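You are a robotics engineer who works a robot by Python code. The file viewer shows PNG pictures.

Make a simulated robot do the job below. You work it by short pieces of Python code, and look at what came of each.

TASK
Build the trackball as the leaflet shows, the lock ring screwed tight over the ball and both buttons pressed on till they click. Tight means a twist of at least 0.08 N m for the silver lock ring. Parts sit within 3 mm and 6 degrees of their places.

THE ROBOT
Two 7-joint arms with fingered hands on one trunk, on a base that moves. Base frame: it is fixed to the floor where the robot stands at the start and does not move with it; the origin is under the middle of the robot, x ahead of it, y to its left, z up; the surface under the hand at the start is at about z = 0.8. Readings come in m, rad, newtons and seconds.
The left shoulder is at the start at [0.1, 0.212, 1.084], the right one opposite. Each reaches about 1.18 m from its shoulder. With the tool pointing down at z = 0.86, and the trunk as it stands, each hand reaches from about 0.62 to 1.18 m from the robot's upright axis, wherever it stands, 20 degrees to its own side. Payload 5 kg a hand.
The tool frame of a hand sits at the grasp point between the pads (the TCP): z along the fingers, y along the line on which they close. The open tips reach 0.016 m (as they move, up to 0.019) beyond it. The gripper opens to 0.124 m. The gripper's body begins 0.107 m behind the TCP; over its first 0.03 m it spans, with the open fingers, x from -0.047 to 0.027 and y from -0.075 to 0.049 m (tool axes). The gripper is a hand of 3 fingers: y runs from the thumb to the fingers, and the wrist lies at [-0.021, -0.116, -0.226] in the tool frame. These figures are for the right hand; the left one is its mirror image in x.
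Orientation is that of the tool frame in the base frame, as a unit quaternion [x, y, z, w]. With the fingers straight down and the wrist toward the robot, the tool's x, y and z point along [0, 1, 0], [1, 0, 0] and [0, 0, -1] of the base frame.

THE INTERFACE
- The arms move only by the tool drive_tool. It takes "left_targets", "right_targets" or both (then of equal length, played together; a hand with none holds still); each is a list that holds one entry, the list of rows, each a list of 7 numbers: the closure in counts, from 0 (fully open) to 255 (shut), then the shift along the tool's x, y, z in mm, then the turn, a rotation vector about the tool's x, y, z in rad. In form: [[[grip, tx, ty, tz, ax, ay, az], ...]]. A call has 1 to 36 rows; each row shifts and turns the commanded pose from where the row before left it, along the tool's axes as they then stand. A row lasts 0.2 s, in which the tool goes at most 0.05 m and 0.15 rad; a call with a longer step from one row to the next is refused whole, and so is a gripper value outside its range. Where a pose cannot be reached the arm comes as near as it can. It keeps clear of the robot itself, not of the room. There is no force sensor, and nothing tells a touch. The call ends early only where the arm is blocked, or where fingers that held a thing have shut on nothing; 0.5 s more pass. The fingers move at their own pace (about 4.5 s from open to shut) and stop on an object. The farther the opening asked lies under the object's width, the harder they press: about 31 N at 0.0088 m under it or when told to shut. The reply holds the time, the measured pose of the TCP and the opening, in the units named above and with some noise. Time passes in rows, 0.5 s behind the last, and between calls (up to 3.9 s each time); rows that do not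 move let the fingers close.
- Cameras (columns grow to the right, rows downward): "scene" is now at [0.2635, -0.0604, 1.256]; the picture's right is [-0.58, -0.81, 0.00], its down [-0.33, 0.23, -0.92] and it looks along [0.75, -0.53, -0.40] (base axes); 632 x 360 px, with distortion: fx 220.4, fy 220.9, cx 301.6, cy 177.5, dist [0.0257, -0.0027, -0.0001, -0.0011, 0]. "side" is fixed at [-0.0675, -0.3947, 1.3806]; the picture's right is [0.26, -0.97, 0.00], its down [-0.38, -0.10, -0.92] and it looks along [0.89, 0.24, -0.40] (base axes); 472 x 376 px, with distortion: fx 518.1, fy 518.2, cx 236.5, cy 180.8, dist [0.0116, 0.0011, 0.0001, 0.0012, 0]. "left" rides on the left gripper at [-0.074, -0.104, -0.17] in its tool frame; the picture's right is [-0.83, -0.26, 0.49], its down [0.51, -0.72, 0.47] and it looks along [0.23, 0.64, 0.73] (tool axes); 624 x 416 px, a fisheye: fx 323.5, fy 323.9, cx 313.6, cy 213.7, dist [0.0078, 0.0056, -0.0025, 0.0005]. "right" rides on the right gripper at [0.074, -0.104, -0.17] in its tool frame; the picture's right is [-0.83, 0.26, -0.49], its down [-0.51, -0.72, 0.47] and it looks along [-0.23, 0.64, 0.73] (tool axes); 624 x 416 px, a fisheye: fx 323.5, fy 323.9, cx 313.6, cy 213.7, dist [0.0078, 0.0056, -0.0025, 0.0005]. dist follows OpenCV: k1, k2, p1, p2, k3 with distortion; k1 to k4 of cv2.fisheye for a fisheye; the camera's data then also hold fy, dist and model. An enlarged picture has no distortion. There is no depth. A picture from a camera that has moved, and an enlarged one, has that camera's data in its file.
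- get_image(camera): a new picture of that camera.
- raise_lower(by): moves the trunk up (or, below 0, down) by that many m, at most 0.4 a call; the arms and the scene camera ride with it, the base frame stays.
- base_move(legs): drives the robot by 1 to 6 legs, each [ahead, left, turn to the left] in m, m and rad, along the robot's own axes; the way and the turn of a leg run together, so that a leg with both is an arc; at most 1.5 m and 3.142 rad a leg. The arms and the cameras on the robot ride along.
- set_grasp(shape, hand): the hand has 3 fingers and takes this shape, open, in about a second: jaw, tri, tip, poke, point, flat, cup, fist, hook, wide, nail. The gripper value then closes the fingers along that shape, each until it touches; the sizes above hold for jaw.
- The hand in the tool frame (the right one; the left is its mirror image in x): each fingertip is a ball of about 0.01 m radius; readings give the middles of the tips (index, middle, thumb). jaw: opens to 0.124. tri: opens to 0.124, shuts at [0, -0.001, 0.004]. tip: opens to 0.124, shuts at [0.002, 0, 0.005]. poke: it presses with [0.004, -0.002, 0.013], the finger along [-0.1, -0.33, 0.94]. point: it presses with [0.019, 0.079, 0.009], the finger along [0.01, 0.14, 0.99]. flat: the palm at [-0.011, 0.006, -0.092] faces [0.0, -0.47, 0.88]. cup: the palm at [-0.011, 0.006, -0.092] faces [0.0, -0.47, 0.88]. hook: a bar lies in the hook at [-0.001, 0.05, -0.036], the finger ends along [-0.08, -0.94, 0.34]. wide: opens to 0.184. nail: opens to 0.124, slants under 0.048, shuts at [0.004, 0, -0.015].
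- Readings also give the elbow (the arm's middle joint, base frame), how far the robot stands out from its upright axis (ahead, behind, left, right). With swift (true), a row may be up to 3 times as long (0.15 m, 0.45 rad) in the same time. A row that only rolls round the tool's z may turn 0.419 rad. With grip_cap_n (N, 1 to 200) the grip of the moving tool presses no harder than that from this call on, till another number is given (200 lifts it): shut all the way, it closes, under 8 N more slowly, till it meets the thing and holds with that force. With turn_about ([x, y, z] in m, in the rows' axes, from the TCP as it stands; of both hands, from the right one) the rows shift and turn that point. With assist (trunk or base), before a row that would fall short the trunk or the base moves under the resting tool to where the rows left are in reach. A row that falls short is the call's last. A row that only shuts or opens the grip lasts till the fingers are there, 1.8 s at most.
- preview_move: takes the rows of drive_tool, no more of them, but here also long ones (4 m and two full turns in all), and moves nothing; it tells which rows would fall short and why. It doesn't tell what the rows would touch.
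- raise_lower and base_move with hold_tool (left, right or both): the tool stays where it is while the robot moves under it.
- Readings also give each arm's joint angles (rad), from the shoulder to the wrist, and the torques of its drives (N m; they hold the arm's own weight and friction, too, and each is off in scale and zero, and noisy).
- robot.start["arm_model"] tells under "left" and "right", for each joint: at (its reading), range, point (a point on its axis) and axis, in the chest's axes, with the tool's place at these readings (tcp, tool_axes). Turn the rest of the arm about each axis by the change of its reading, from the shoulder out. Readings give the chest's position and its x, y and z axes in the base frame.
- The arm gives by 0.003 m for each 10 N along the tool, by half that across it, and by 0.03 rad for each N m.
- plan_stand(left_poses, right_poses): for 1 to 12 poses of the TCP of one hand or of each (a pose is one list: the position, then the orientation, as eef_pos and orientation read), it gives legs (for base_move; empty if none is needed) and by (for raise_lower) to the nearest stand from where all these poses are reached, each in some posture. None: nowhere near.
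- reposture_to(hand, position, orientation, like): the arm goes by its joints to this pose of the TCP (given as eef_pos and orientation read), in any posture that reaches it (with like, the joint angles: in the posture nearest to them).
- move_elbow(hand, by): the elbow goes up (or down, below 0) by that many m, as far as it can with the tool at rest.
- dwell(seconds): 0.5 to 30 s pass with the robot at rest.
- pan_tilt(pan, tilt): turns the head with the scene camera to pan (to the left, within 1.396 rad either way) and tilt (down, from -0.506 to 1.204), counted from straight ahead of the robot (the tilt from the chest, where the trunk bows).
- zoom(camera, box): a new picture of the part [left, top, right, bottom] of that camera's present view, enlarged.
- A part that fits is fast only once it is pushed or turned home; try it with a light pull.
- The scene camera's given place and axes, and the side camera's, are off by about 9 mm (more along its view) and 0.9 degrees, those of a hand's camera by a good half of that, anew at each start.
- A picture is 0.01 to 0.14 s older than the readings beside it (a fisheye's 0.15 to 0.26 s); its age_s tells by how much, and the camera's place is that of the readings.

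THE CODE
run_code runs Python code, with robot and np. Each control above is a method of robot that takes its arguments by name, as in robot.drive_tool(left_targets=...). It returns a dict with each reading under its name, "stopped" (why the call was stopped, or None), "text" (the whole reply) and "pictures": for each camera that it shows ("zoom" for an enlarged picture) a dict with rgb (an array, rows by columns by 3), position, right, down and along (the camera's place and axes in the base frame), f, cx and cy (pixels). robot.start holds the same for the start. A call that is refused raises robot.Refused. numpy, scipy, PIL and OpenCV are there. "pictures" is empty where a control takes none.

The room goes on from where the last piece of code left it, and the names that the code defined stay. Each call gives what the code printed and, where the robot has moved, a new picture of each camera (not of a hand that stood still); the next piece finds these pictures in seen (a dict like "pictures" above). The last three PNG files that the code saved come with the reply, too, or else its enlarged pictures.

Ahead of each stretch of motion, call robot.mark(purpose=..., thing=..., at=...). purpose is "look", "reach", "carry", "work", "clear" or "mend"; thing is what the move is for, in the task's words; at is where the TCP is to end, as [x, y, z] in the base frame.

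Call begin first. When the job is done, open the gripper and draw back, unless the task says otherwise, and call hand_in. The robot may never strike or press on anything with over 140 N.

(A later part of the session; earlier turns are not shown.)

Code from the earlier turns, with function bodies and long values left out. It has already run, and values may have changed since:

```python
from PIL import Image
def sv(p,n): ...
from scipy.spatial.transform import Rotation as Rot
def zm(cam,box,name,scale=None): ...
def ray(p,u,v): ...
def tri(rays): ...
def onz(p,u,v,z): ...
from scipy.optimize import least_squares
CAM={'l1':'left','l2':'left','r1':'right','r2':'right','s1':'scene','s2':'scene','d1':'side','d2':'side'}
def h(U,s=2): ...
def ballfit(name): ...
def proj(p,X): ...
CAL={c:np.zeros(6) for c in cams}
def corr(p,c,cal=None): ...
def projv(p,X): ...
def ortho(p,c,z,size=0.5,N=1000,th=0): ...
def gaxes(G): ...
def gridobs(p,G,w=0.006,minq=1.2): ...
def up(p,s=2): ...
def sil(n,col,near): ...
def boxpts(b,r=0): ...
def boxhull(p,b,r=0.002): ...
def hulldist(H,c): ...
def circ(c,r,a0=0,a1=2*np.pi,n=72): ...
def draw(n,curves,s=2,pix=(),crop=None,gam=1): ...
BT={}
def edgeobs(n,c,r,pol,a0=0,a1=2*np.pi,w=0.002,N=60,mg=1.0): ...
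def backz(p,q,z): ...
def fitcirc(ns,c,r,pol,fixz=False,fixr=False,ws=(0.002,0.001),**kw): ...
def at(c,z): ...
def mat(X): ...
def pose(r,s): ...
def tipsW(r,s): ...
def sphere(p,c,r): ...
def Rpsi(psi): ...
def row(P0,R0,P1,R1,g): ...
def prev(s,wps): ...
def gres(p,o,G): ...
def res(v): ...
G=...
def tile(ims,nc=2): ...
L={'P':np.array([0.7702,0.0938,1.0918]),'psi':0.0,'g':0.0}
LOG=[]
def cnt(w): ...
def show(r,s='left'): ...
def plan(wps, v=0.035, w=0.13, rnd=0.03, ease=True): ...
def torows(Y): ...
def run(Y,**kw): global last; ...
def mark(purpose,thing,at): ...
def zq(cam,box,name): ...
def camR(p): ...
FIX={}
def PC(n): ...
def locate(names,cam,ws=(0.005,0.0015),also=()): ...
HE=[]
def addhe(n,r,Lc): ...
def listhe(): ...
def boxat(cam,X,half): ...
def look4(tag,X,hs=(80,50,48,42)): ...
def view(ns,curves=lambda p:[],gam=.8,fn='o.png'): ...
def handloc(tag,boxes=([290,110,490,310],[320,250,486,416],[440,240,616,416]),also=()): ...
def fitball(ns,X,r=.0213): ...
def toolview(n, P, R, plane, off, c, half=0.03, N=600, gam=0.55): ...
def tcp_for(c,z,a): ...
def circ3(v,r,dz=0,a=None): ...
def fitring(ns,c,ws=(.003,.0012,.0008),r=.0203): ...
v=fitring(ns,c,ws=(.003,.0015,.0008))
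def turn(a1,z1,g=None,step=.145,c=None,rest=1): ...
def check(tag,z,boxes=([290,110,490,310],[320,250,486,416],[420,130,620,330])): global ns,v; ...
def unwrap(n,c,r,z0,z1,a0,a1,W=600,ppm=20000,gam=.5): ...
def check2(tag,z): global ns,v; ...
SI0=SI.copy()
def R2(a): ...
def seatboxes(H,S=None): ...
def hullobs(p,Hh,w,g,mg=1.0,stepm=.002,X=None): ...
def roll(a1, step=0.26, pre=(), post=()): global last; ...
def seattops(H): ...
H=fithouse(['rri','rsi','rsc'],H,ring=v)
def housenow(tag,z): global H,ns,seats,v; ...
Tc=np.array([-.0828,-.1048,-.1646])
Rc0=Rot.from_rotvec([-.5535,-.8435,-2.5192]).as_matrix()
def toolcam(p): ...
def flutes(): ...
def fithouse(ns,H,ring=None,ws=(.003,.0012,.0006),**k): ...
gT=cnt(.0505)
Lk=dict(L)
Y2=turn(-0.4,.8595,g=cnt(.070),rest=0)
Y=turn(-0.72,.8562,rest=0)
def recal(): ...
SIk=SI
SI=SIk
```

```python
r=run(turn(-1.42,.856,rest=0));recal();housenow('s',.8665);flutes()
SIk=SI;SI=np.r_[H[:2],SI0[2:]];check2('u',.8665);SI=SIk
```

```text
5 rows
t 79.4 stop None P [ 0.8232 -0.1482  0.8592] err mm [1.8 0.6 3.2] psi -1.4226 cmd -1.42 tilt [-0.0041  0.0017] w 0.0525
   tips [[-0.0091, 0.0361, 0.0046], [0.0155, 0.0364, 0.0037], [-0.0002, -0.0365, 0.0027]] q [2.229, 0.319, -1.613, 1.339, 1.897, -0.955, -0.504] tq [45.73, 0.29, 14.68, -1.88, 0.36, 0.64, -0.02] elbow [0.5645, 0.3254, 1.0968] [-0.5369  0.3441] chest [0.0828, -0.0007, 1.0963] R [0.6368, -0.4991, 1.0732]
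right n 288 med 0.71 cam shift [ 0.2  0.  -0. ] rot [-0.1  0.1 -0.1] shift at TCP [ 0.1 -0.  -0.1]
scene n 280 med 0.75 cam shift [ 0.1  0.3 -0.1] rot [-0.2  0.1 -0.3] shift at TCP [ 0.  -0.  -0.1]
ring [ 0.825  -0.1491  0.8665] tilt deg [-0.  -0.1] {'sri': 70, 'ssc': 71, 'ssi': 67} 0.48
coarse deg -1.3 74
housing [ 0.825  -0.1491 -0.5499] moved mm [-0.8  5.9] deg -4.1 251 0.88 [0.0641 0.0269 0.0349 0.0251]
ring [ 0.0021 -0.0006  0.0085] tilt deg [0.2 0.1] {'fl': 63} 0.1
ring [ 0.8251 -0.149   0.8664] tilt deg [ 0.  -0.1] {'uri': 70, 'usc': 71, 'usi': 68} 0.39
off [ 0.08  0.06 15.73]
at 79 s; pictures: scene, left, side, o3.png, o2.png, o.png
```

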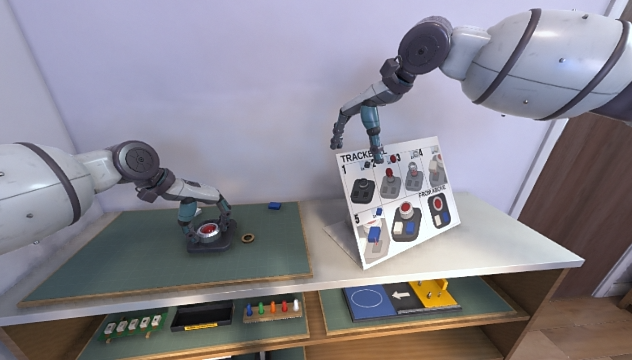

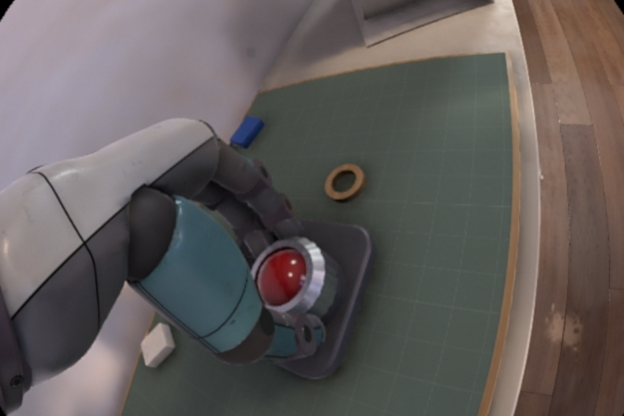

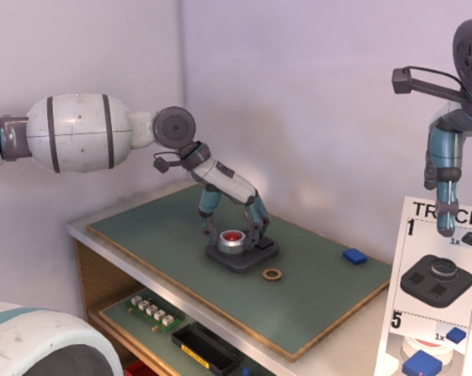

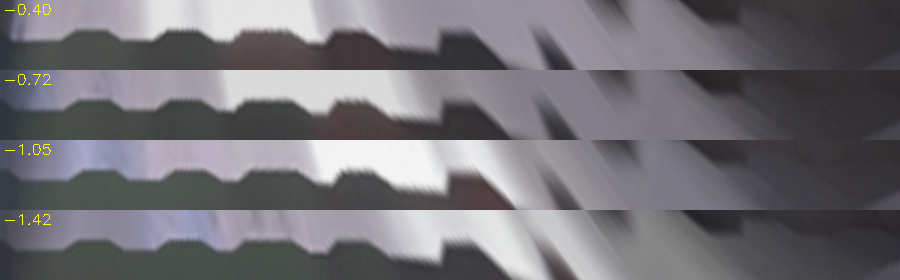

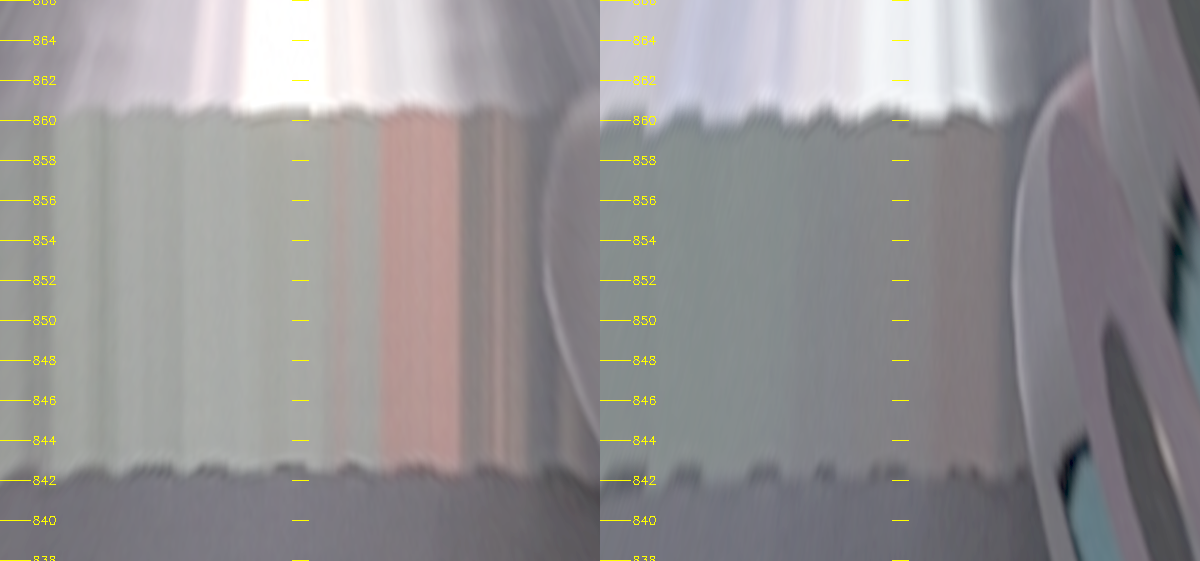

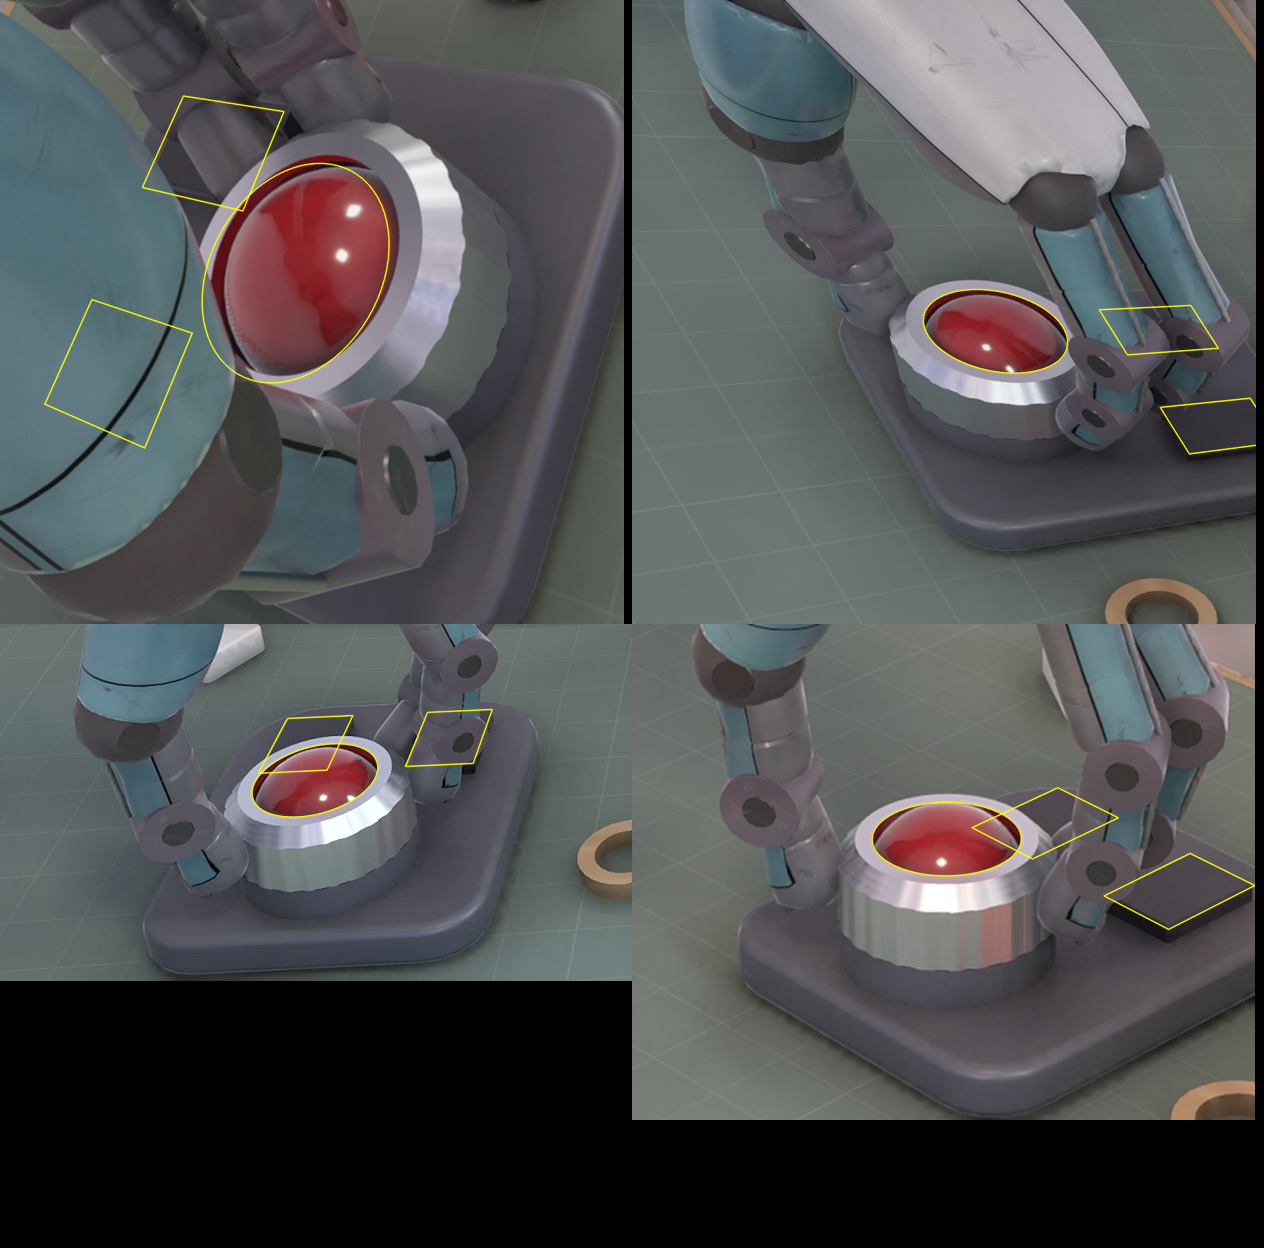

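```python
mark('work','lock ring',tcp_for(SI,.856,-1.85))
r=run(turn(-1.85,.856,rest=0));recal();housenow('s',.8665);flutes()
SIk=SI;SI=np.r_[H[:2],SI0[2:]];check2('u',.8665);SI=SIk
```

```text
5 rows
t 80.9 stop None P [ 0.8235 -0.147   0.8579] err mm [1.9 0.7 1.9] psi -1.8498 cmd -1.85 tilt [-0.0037  0.0025] w 0.0524
   tips [[-0.0085, 0.0362, 0.0045], [0.0157, 0.0359, 0.005], [-0.0011, -0.0373, 0.0033]] q [2.169, 0.225, -1.508, 1.127, 2.063, -1.239, -1.033] tq [47.2, -1.45, 12.31, 0.75, 0.95, 0.09, -0.04] elbow [0.5756, 0.2841, 1.071] [-0.5067  0.3138] chest [0.0829, -0.0006, 1.0961] R [0.6369, -0.499, 1.0732]
right n 291 med 0.7 cam shift [ 0.2 -0.1  0. ] rot [-0.2  0.2 -0. ] shift at TCP [ 0.2 -0.2 -0.1]
scene n 291 med 0.68 cam shift [-0.  -0.1  0.1] rot [ 0.1 -0.1  0.1] shift at TCP [0.  0.  0.2]
ring [ 0.8249 -0.149   0.8664] tilt deg [-0.  -0.1] {'sri': 42, 'ssc': 71, 'ssi': 65} 0.6
coarse deg -1.3 70
housing [ 0.8249 -0.1491 -0.5468] moved mm [-0.9  6. ] deg -3.9 236 0.92 [0.0641 0.0269 0.0349 0.0251]
ring [ 0.0022 -0.0004  0.0087] tilt deg [0.3 0.1] {'fl': 62} 0.07
ring [ 0.825  -0.149   0.8663] tilt deg [ 0. -0.] {'uri': 39, 'usc': 71, 'usi': 69} 0.37
off [ 0.12  0.04 15.63]
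at 81 s; pictures: scene, left, side, o3.png, o2.png, o.png
```

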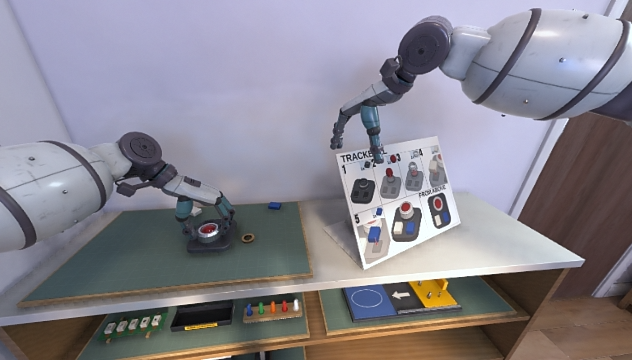

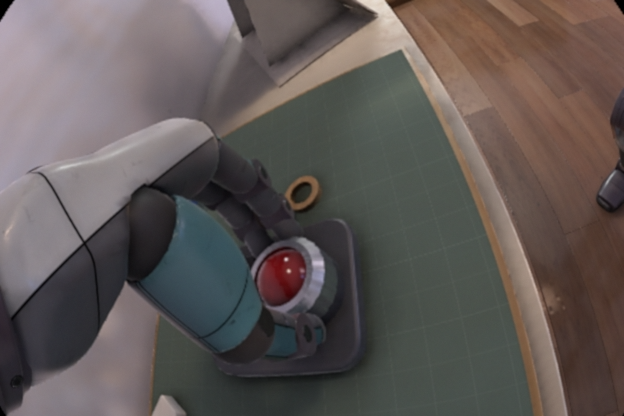

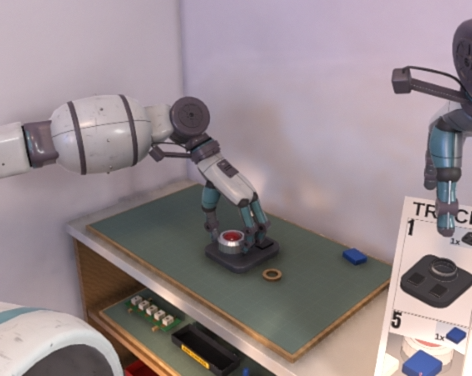

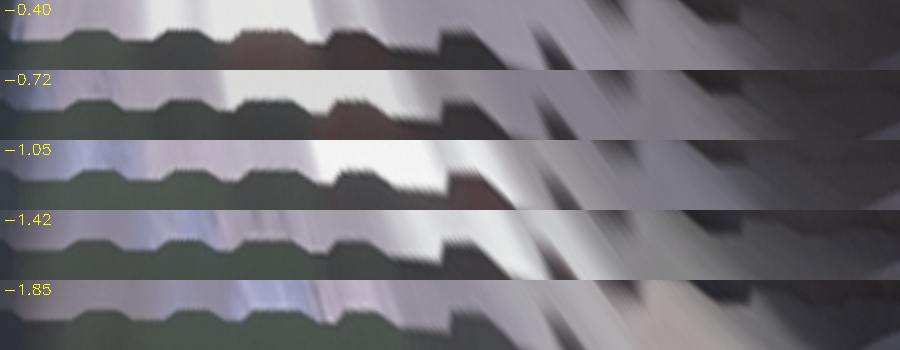

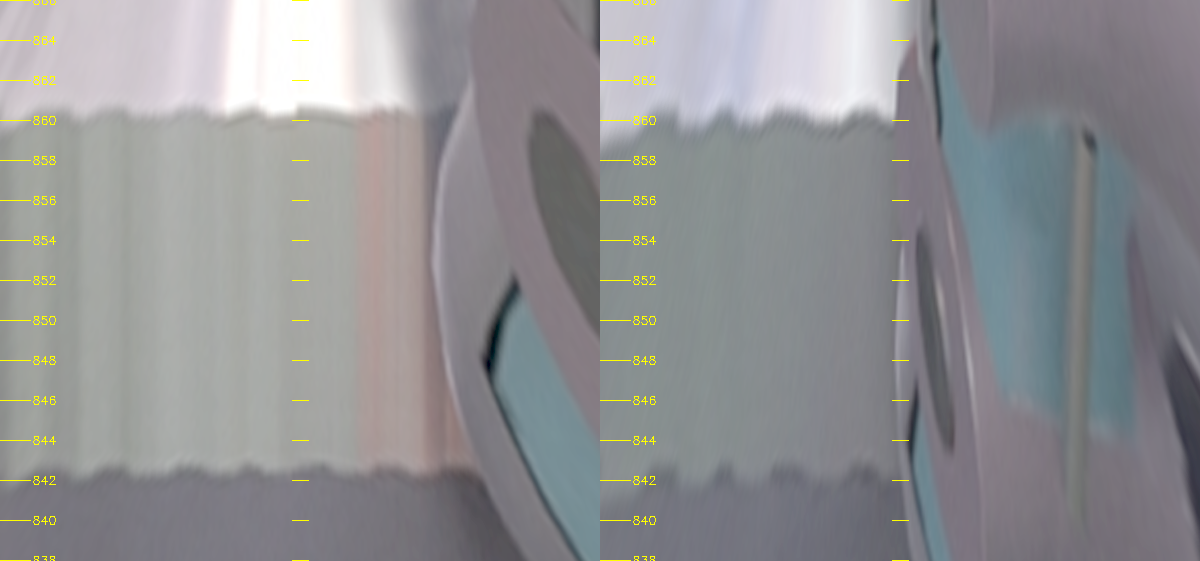

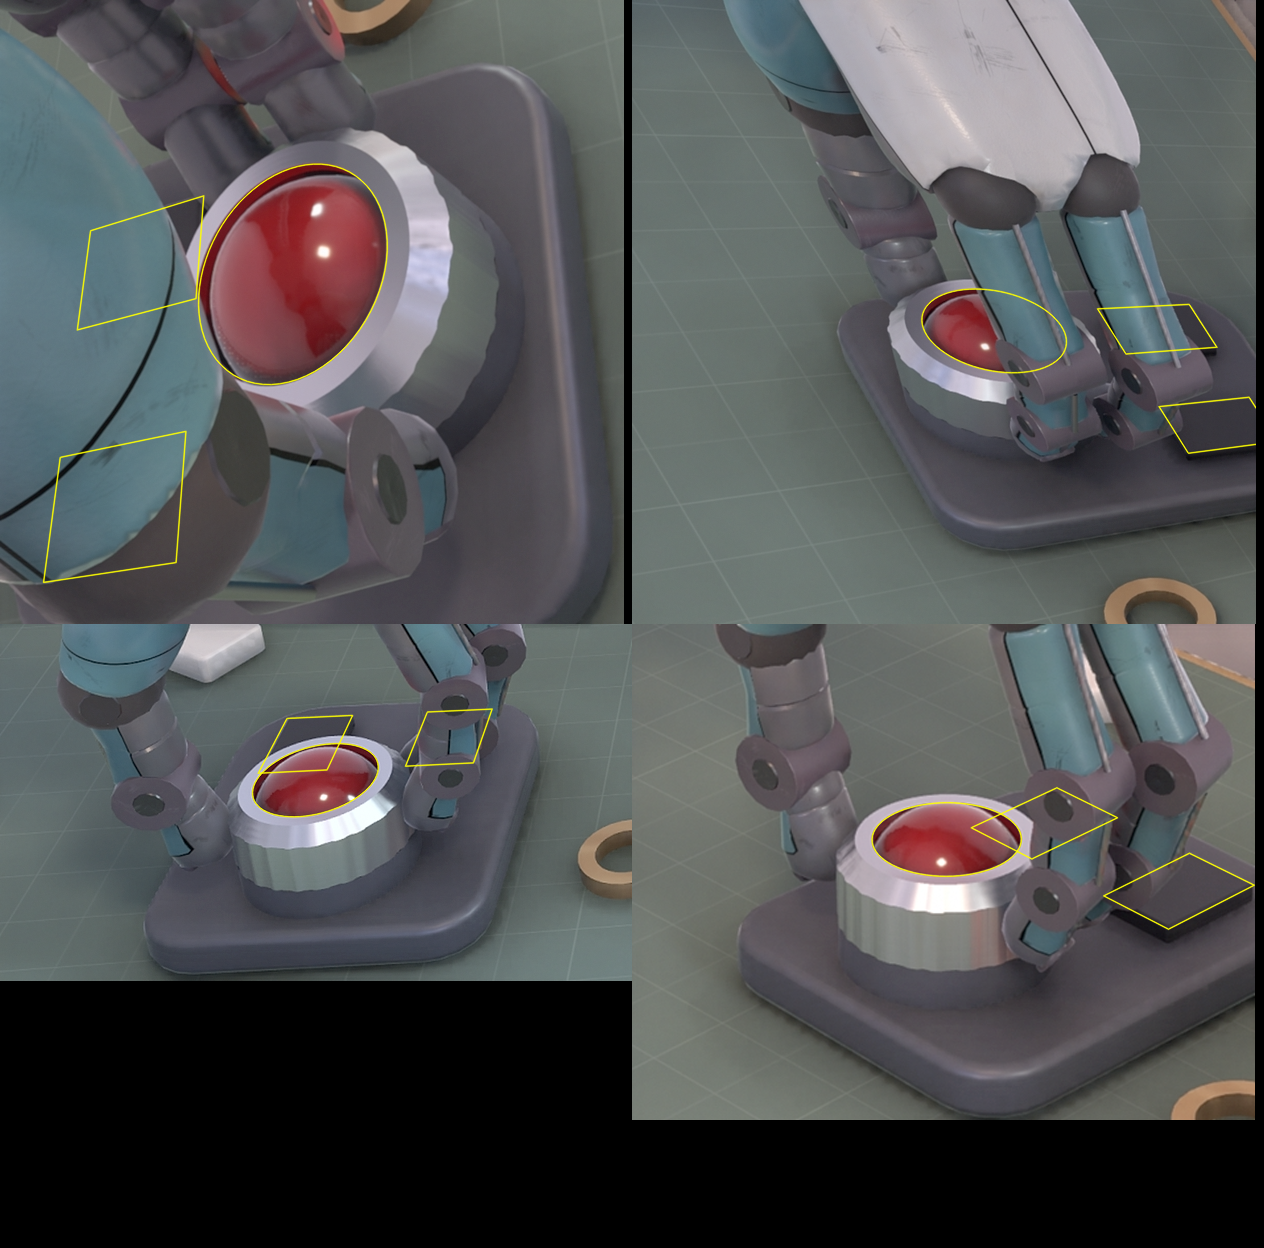

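```python
mark('work','lock ring',tcp_for(SI,.8556,-2.2))
r=run(turn(-2.2,.8556,rest=0));recal();housenow('s',.8665);flutes()
SIk=SI;SI=np.r_[H[:2],SI0[2:]];check2('u',.8665);SI=SIk
```

```text
4 rows
t 82.2 stop None P [ 0.8228 -0.146   0.858 ] err mm [0.7 1.1 2.4] psi -2.1972 cmd -2.2 tilt [0. 0.] w 0.0525
   tips [[-0.0085, 0.0362, 0.0045], [0.0157, 0.0359, 0.005], [-0.0034, -0.0366, 0.0033]] q [2.166, 0.113, -1.485, 0.929, 2.126, -1.494, -1.398] tq [48.46, -0.26, 13.3, 0.99, 0.98, 0.73, -0.28] elbow [0.578, 0.2308, 1.068] [-0.4782  0.2687] chest [0.083, -0.0002, 1.0956] R [0.637, -0.4987, 1.0733]
right n 299 med 0.7 cam shift [-0.2  0.   0. ] rot [-0.  -0.2  0.1] shift at TCP [-0.1  0.1  0.1]
scene n 295 med 0.68 cam shift [ 0.  0. -0.] rot [0.1 0.  0. ] shift at TCP [ 0.   0.1 -0. ]
ring [ 0.8252 -0.1491  0.8663] tilt deg [-0.1 -0. ] {'sri': 22, 'ssc': 72, 'ssi': 40} 0.53
coarse deg -1.7 75
housing [ 0.8252 -0.1491 -0.557 ] moved mm [-0.5  5.9] deg -4.5 264 0.83 [0.0641 0.0269 0.0349 0.0251]
ring [0.0035 0.     0.0092] tilt deg [-0.1 -0. ] {'fl': 53} 0.05
ring [ 0.8252 -0.1492  0.8663] tilt deg [ 0.1 -0. ] {'uri': 22, 'usc': 72, 'usi': 38} 0.53
off [-0.03 -0.07 15.61]
at 82 s; pictures: scene, left, side, o3.png, o2.png, o.png
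```

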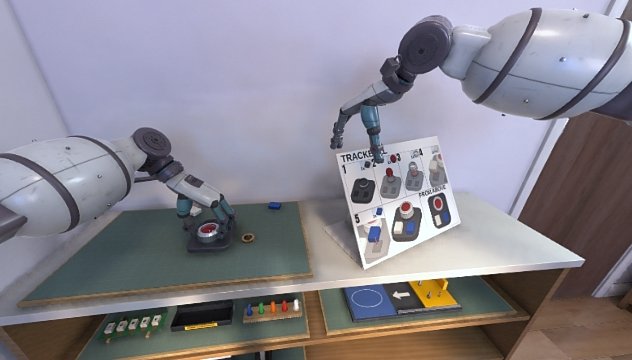

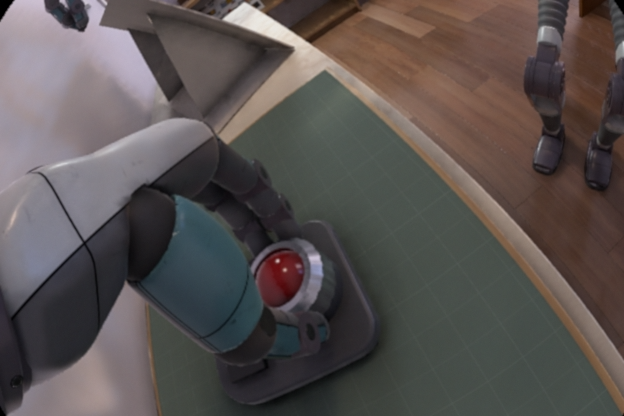

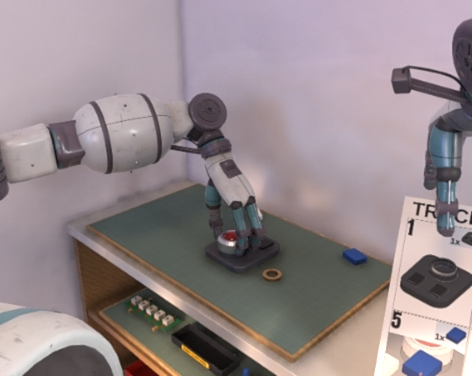

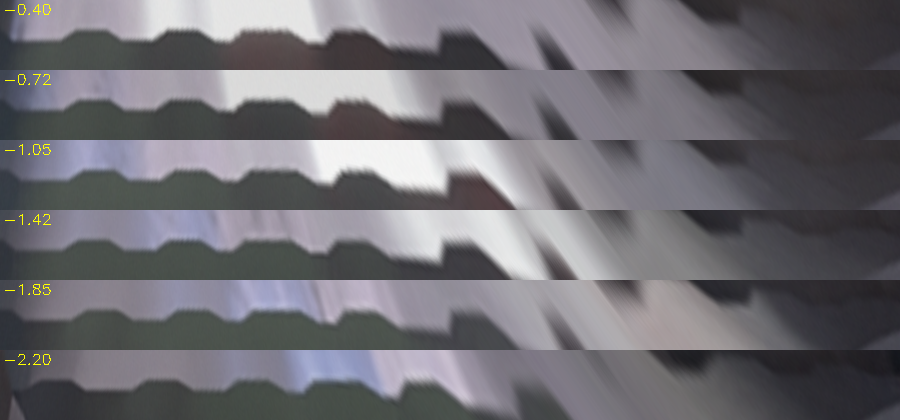

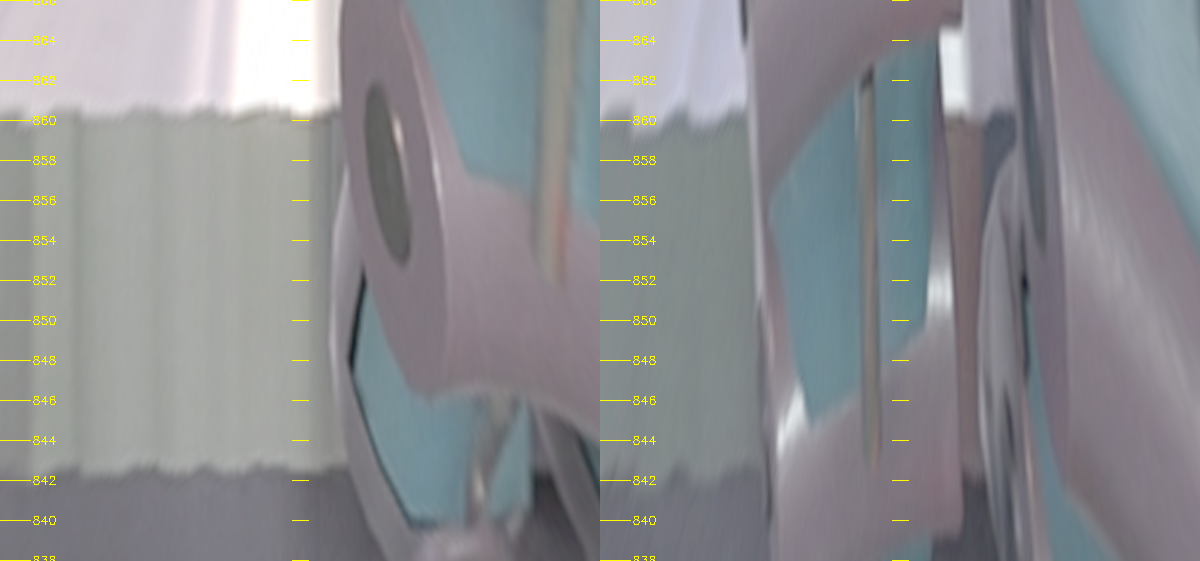

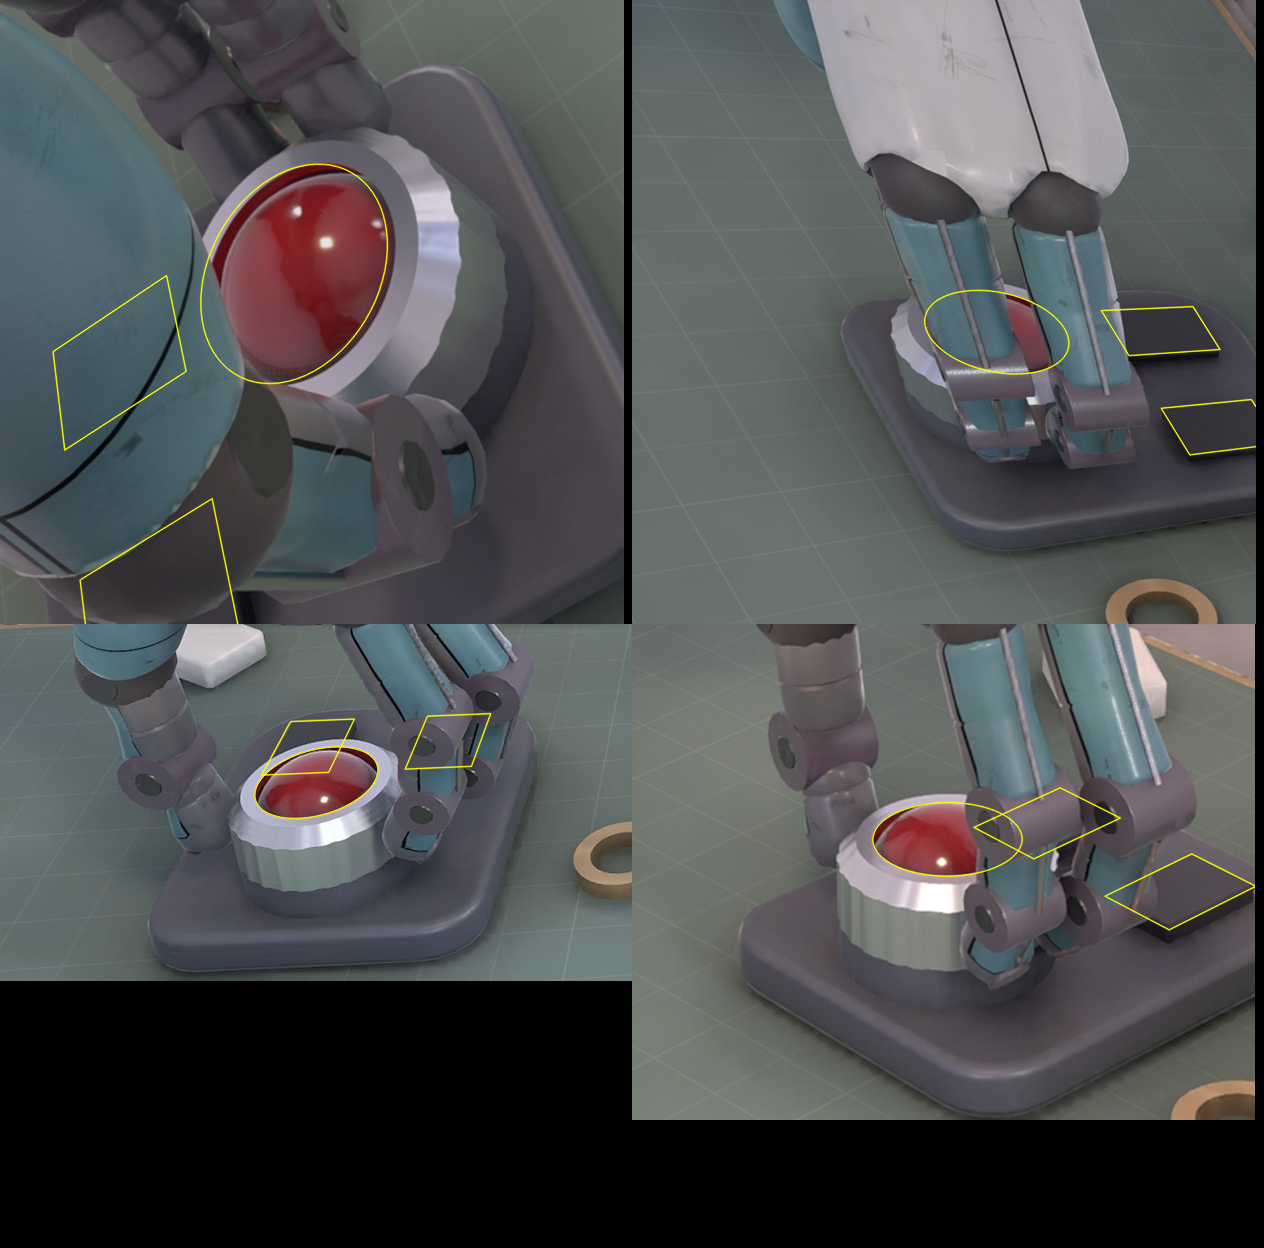

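```python
AM=robot.start['arm_model']['left']
def jac(r):
    q=np.array(r['left_joint angles'])-AM['at'];R=np.eye(3);t=np.zeros(3);A=[];Pn=[]
    for i in range(7):
        a=R@AM['axis'][i];p=R@AM['point'][i]+t;A.append(a);Pn.append(p)
        Ri=Rot.from_rotvec(a/np.linalg.norm(a)*q[i]).as_matrix();R=Ri@R;t=Ri@(t-p)+p
    tcp=R@AM['tcp']+t;C=np.array(r['chest axes']).T
    return np.array([np.r_[C@np.cross(a,tcp-p),C@a] for a,p in zip(A,Pn)]),C@tcp+r['chest position']
J,tcp=jac(last);print(tcp,last['left_eef_pos'])
sg=np.array([1.2,.9,.8,.8,.2,.25,.08])*1.4
ref=[r for l,r in LOG[:-1] if abs(l['psi']+2.2)<.4 and l['g']>140]
for name,t0 in(('same pose',np.array([r for l,r in LOG[:-1] if abs(l['psi']+2.2)<.01][0]['left_joint torques'])),('mean near',np.mean([r['left_joint torques'] for r in ref],0))):
    d=np.array(last['left_joint torques'])-t0
    A=np.vstack([J/sg[:,None],np.diag(1/np.array([4,4,4,.15,.15,2]))]);x=np.linalg.lstsq(A,np.r_[d/sg,np.zeros(6)],rcond=None)[0]
    print(name,x.round(2),'sd',np.sqrt(np.diag(np.linalg.inv(A.T@A))).round(2))
```

```text
[ 0.82258036 -0.14697616  0.8588886 ] [0.8228, -0.146, 0.858]
same pose [ 2.92  0.51  0.78 -0.02  0.01 -0.28] sd [1.2  1.13 1.47 0.14 0.15 0.16]
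mean near [ 2.51 -0.82  0.71 -0.04 -0.01 -0.2 ] sd [1.2  1.13 1.47 0.14 0.15 0.16]
at 82 s; pictures: none, as the robot has not moved
```

```python
u0=unwrap('usi',v,.0295,.856,.864,2.2,3.6,W=900)
mark('work','lock ring',tcp_for(SI,.8554,-2.33))
r=run(turn(-2.33,.8554,rest=0));recal();housenow('s',.8665);flutes()
SIk=SI;SI=np.r_[H[:2],SI0[2:]];check2('u',.8665);SI=SIk
Image.fromarray(np.vstack([u0,unwrap('usi',v,.0295,.856,.864,2.2,3.6,W=900)])).save('o2.png')
```

```text
3 rows
t 83.1 stop None P [ 0.8233 -0.1443  0.8561] err mm [1.  2.6 0.7] psi -2.3225 cmd -2.33 tilt [-0.0011  0.0026] w 0.0528
   tips [[-0.0077, 0.0342, 0.0039], [0.0156, 0.0356, 0.0042], [-0.0022, -0.0372, 0.0026]] q [2.162, 0.073, -1.475, 0.857, 2.124, -1.585, -1.524] tq [49.9, -1.45, 12.11, 0.93, 1.52, 0.77, -0.19] elbow [0.5768, 0.2113, 1.0649] [-0.4696  0.2511] chest [0.083, -0.0002, 1.0956] R [0.637, -0.4987, 1.0734]
right n 297 med 0.69 cam shift [ 1.8  0.9 -0.4] rot [ 1.4 -0.5  0. ] shift at TCP [2.  1.5 0.1]
scene n 291 med 0.7 cam shift [-0.1 -0.  -0.1] rot [-0.1 -0.  -0. ] shift at TCP [-0.1 -0.  -0.1]
ring [ 0.8278 -0.1496  0.8663] tilt deg [-0.1 -0.2] {'sri': 21, 'ssc': 65, 'ssi': 35} 0.61
coarse deg -4.5 69
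housing [ 0.8278 -0.1496 -0.6076] moved mm [2.  5.5] deg -7.4 260 0.63 [0.0641 0.0269 0.0349 0.0251]
ring [0.0058 0.0002 0.0099] tilt deg [0.3 0.1] {'fl': 52} 0.03
ring [ 0.828  -0.1496  0.8662] tilt deg [ 0.  -0.1] {'uri': 20, 'usc': 65, 'usi': 36} 0.46
off [ 0.18 -0.02 15.49]
at 83 s; pictures: scene, left, side, o3.png, o.png, o2.png
```

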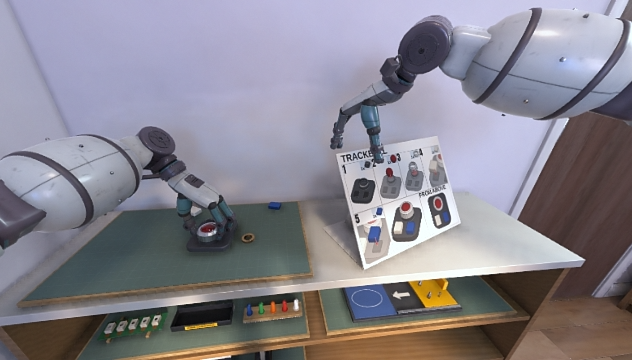

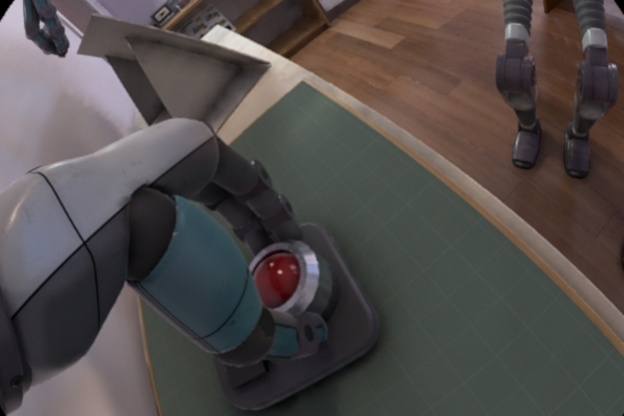

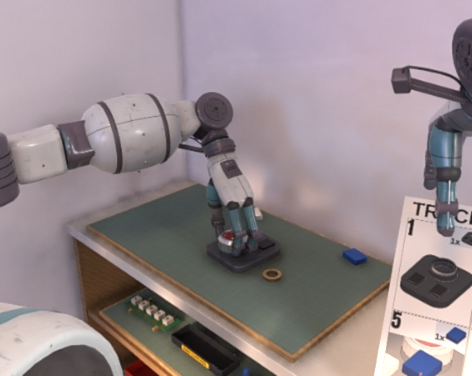

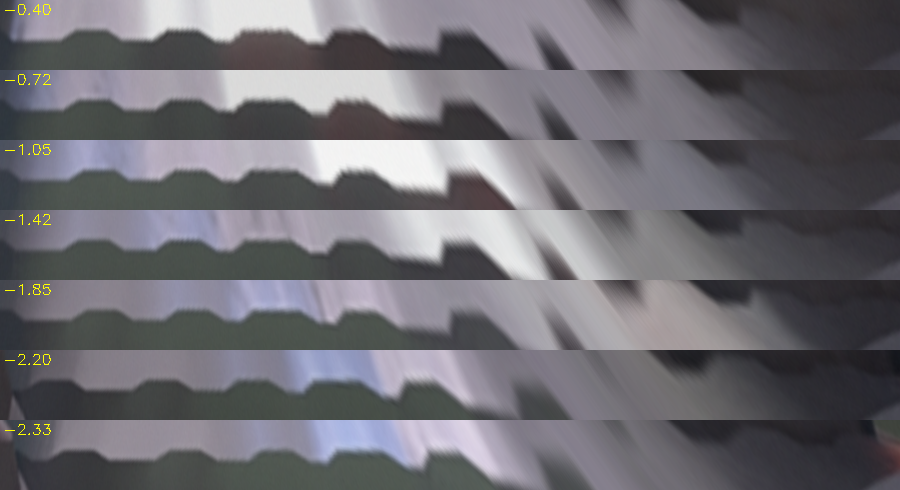

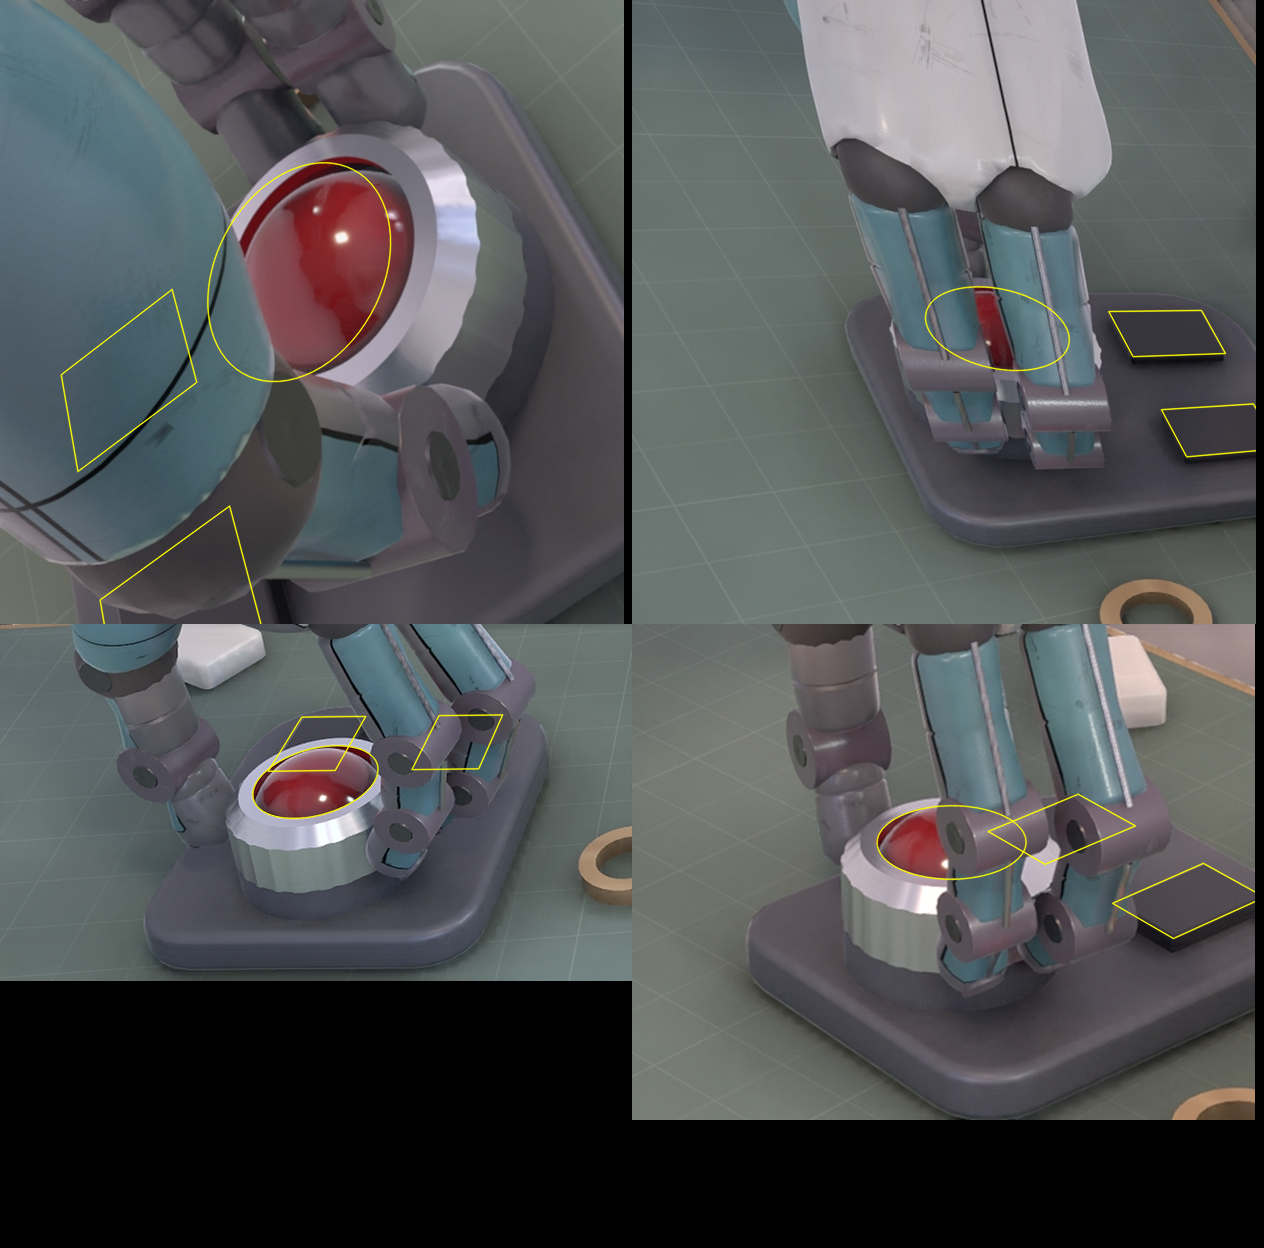

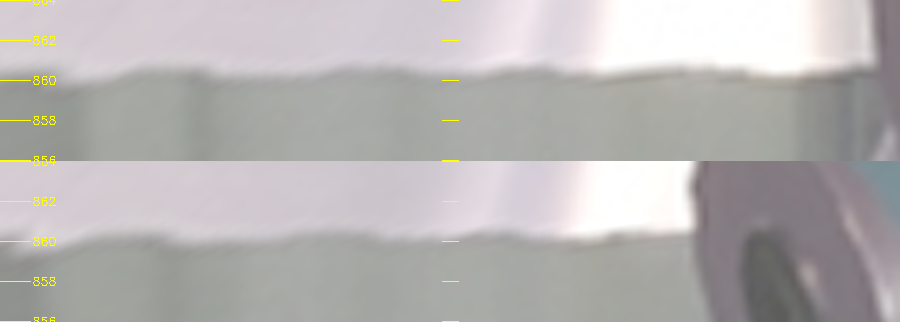

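```python
def intool(X,l,b=np.array([.0013,0,0])): return (Rpsi(l['psi']).T@(X-l['P']-b)*1000).round(1)
l=LOG[1][0]
# ball grip (opening 37): index PIP / DIP end caps, thumb cap
for nm,a,b in(('PIP',(1184-632,296),((1139-632)/1.32,(710-624)/1.32)),('DIP',(1150-632,352),((1106-632)/1.32,(820-624)/1.32)),('thumb',(862-632,378),((878-632)/1.32,(897-624)/1.32))):
    X,e=tri([ray(PC('bri'),*a),ray(PC('bsi'),*b)]);print(nm,intool(X,l),e)
l=[x for x,r in LOG if abs(x['P'][2]-.882)<1e-6][0]
for nm,a,b in(('PIPm',(112,738-624),((727-632)/1.32,(656-624)/1.32)),('DIPm',(163,806-624),((760-632)/1.32,(775-624)/1.32)),('thumb',(417,748-624),((1048-632)/1.32,(842-624)/1.32))):
    X,e=tri([ray(PC('jsc'),*a),ray(PC('jsi'),*b)]);print(nm,intool(X,l),e)
# wall and buttons with the present calibration
CAL0={'right':np.array([3.4,-3.,2.6,.3,-1.3,-5.1])/1000,'scene':np.array([-14.8,16.5,.3,-8.1,4.6,13.1])/1000}
for n in ['r1','r2','s1','s2','t4','t6']:FIX[n]=CAL0[CAM[n]]
A=[];b=[]
for n,Us in (('t3',[(98,0),(860,954)]),('t4',[(421,0),(650,537)]),('t5',[(462,0),(486,550)])):
    for U in Us:
        o,d=ray(PC(n),*h(U)); nn=np.array([-d[1],d[0]]);nn/=np.linalg.norm(nn);A.append(nn);b.append(nn@o[:2])
wc=np.linalg.lstsq(np.array(A),np.array(b),rcond=None)[0];E=gaxes(G);print('wall',mat(wc))
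for col,nn in (('white',['l2','r1','j0']),('blue',['l1','r2','s2','d2','a1'])):
    c0=BT[col][:3]+[0,-.004,.012];S={n:sil(n,col,c0)[::8] for n in nn}
    f=lambda v:np.concatenate([hulldist(boxhull(PC(n),[v[0],v[1],G[2],*v[2:]]),S[n]) for n in nn])
    s=least_squares(f,[c0[0],c0[1],*BT[col][3:]],x_scale=[.001,.001,.03,.001,.001,.001],loss='soft_l1')
    BT[col]=np.r_[s.x[:2],G[2],s.x[2:]]; print(col,BT[col].round(4),mat(BT[col]),np.median(np.abs(s.fun)))
ln=np.array([[*wc,z] for z in(.75,.9)])
l=LOG[1][0]
Image.fromarray(tile([draw('j0',[ln],s=1),toolview('bri',l['P']+[.0013,0,0],Rpsi(l['psi']),'yz',-.02,(.04,-.03),half=.06)])).save('o.png')
```

```text
PIP [-21.8  45.6 -42.8] [0.9, 0.9]
DIP [-18.4  38.7 -11.4] [0.8, 0.8]
thumb [-11.3 -41.9 -21.1] [0.7, 0.7]
PIPm [ 26.7  63.3 -42.2] [0.4, 0.4]
DIPm [26.6 50.7 -9.9] [0.1, 0.1]
thumb [ 10.7 -46.9 -22.8] [0.1, 0.1]
wall [0.1691 0.4969]
white [ 1.0212 -0.1471  0.8129  0.4678  0.0418  0.0319  0.0137] [0.0937 0.1603] 0.27301928409251186
blue [ 0.8879 -0.3907  0.8129  0.7572  0.0408  0.0311  0.0134] [ 0.0992 -0.1174] 0.3965489989958826
at 83 s; pictures: o.png
```

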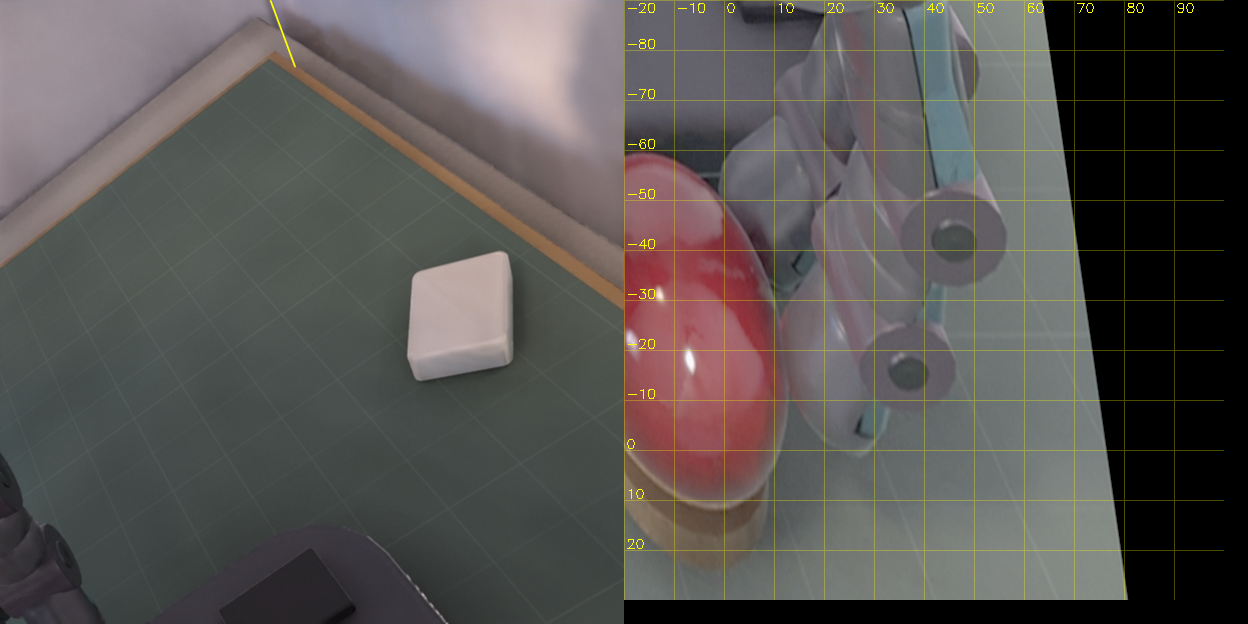

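```python
P0=L['P'].copy();a0=L['psi'];dx=Rpsi(a0)@[.002,0,0]
mark('clear','lock ring',P0+[0,0,.045])
Y=np.array([np.r_[P0+[0,0,.001],a0,cnt(.056)],np.r_[P0+[0,0,.001],a0,cnt(.066)],np.r_[P0+dx+[0,0,.008],a0,cnt(.069)],np.r_[P0+dx+[0,0,.024],a0+.03,cnt(.069)],np.r_[P0+dx+[0,0,.038],a0+.1,cnt(.066)],np.r_[P0+dx+[0,0,.046],a0+.15,cnt(.062)]])
r=run(Y)
bias=np.array([.0015,0,0]);bt_off=np.array([.0025,.002,0])
pw=BT['white'][3]-np.pi/2
Pw=np.r_[BT['white'][:2],.8295]-Rpsi(pw)@bt_off-bias
mark('reach','white button',Pw)
Y=plan([(Pw-E[0]*.03+[0,0,.06],pw,cnt(.043)),(Pw-E[0]*.002+[0,0,.022],pw,cnt(.043))],v=.025,rnd=.02)
r=run(np.vstack([Y,Y[-1]]))
recal()
ns=look4('w',BT['white'][:3]+[0,0,.025],hs=(80,40,36,42));handloc('w',boxes=([290,130,490,330],[320,250,486,416],[420,160,620,360]),also=['wle'])
def truetool():
    Pc,a,P,R,c,Rc=HE[-1];Rt=Rc@Rc0.T;Pt=c-Rt@Tc;print('true-cmd',((Pt-Pc)*1000).round(1),'rot',(Rot.from_matrix(Rpsi(a).T@Rt).as_rotvec()*1000).round(1));return Pt,Rt
Pt,Rt=truetool();print('button in tool',(Rt.T@(BT['white'][:3]-Pt)*1000).round(1))
view(ns,lambda p:[boxpts(BT['white'])[4:]])
```

```text
6 rows
t 85.6 stop None P [ 0.825  -0.1482  0.902 ] err mm [1.2 0.  0.6] psi -2.1846 cmd -2.18 tilt [0. 0.] w 0.0588
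   tips [[-0.0087, 0.038, 0.0054], [0.0165, 0.0417, 0.0045], [-0.0003, -0.0375, 0.0037]] q [2.211, 0.106, -1.468, 0.913, 2.147, -1.527, -1.368] tq [50.39, -0.64, 14.41, -0.1, 1.53, 0.18, 0.02] elbow [0.5785, 0.2257, 1.0918] [-0.4758  0.2636] chest [0.0835, 0.0016, 1.0961] R [0.6372, -0.499, 1.0729]
14 rows
t 88.8 stop None P [ 1.0177 -0.1441  0.8534] err mm [2.9 1.3 1.9] psi -1.1066 cmd -1.103 tilt [0.0019 0.0005] w 0.0431
   tips [[-0.0082, 0.0308, 0.0051], [0.0152, 0.0314, 0.0051], [-0.0004, -0.0321, 0.0038]] q [2.196, -0.093, -1.56, 0.363, 1.984, -1.068, -0.763] tq [53.3, 0.51, 6.38, -0.62, 1.09, 1.01, 0.14] elbow [0.5731, 0.1301, 1.0824] [-0.4329  0.178 ] chest [0.0838, 0.0015, 1.0958] R [0.6379, -0.4994, 1.072]
right n 349 med 0.73 cam shift [-2.8 -0.1  0.9] rot [-1.3 -1.1 -2.1] shift at TCP [-1.7 -1.6  1.1]
scene n 346 med 0.68 cam shift [-0.2 -0.1  0.1] rot [ 0.1 -0.2  0.2] shift at TCP [-0.1  0.1  0.2]
left n 84 med 0.62 cam shift [ 1.   0.6 -1.3] rot [-2.1  2.1  0.4] shift at TCP [ 0.6  0.4 -1.5]
true-cmd [1.1 1.6 1.7] rot [ 2.  -2.5  4.9]
button in tool [ 3.3  5.3 40.3]
at 89 s; pictures: scene, left, side, o.png
```

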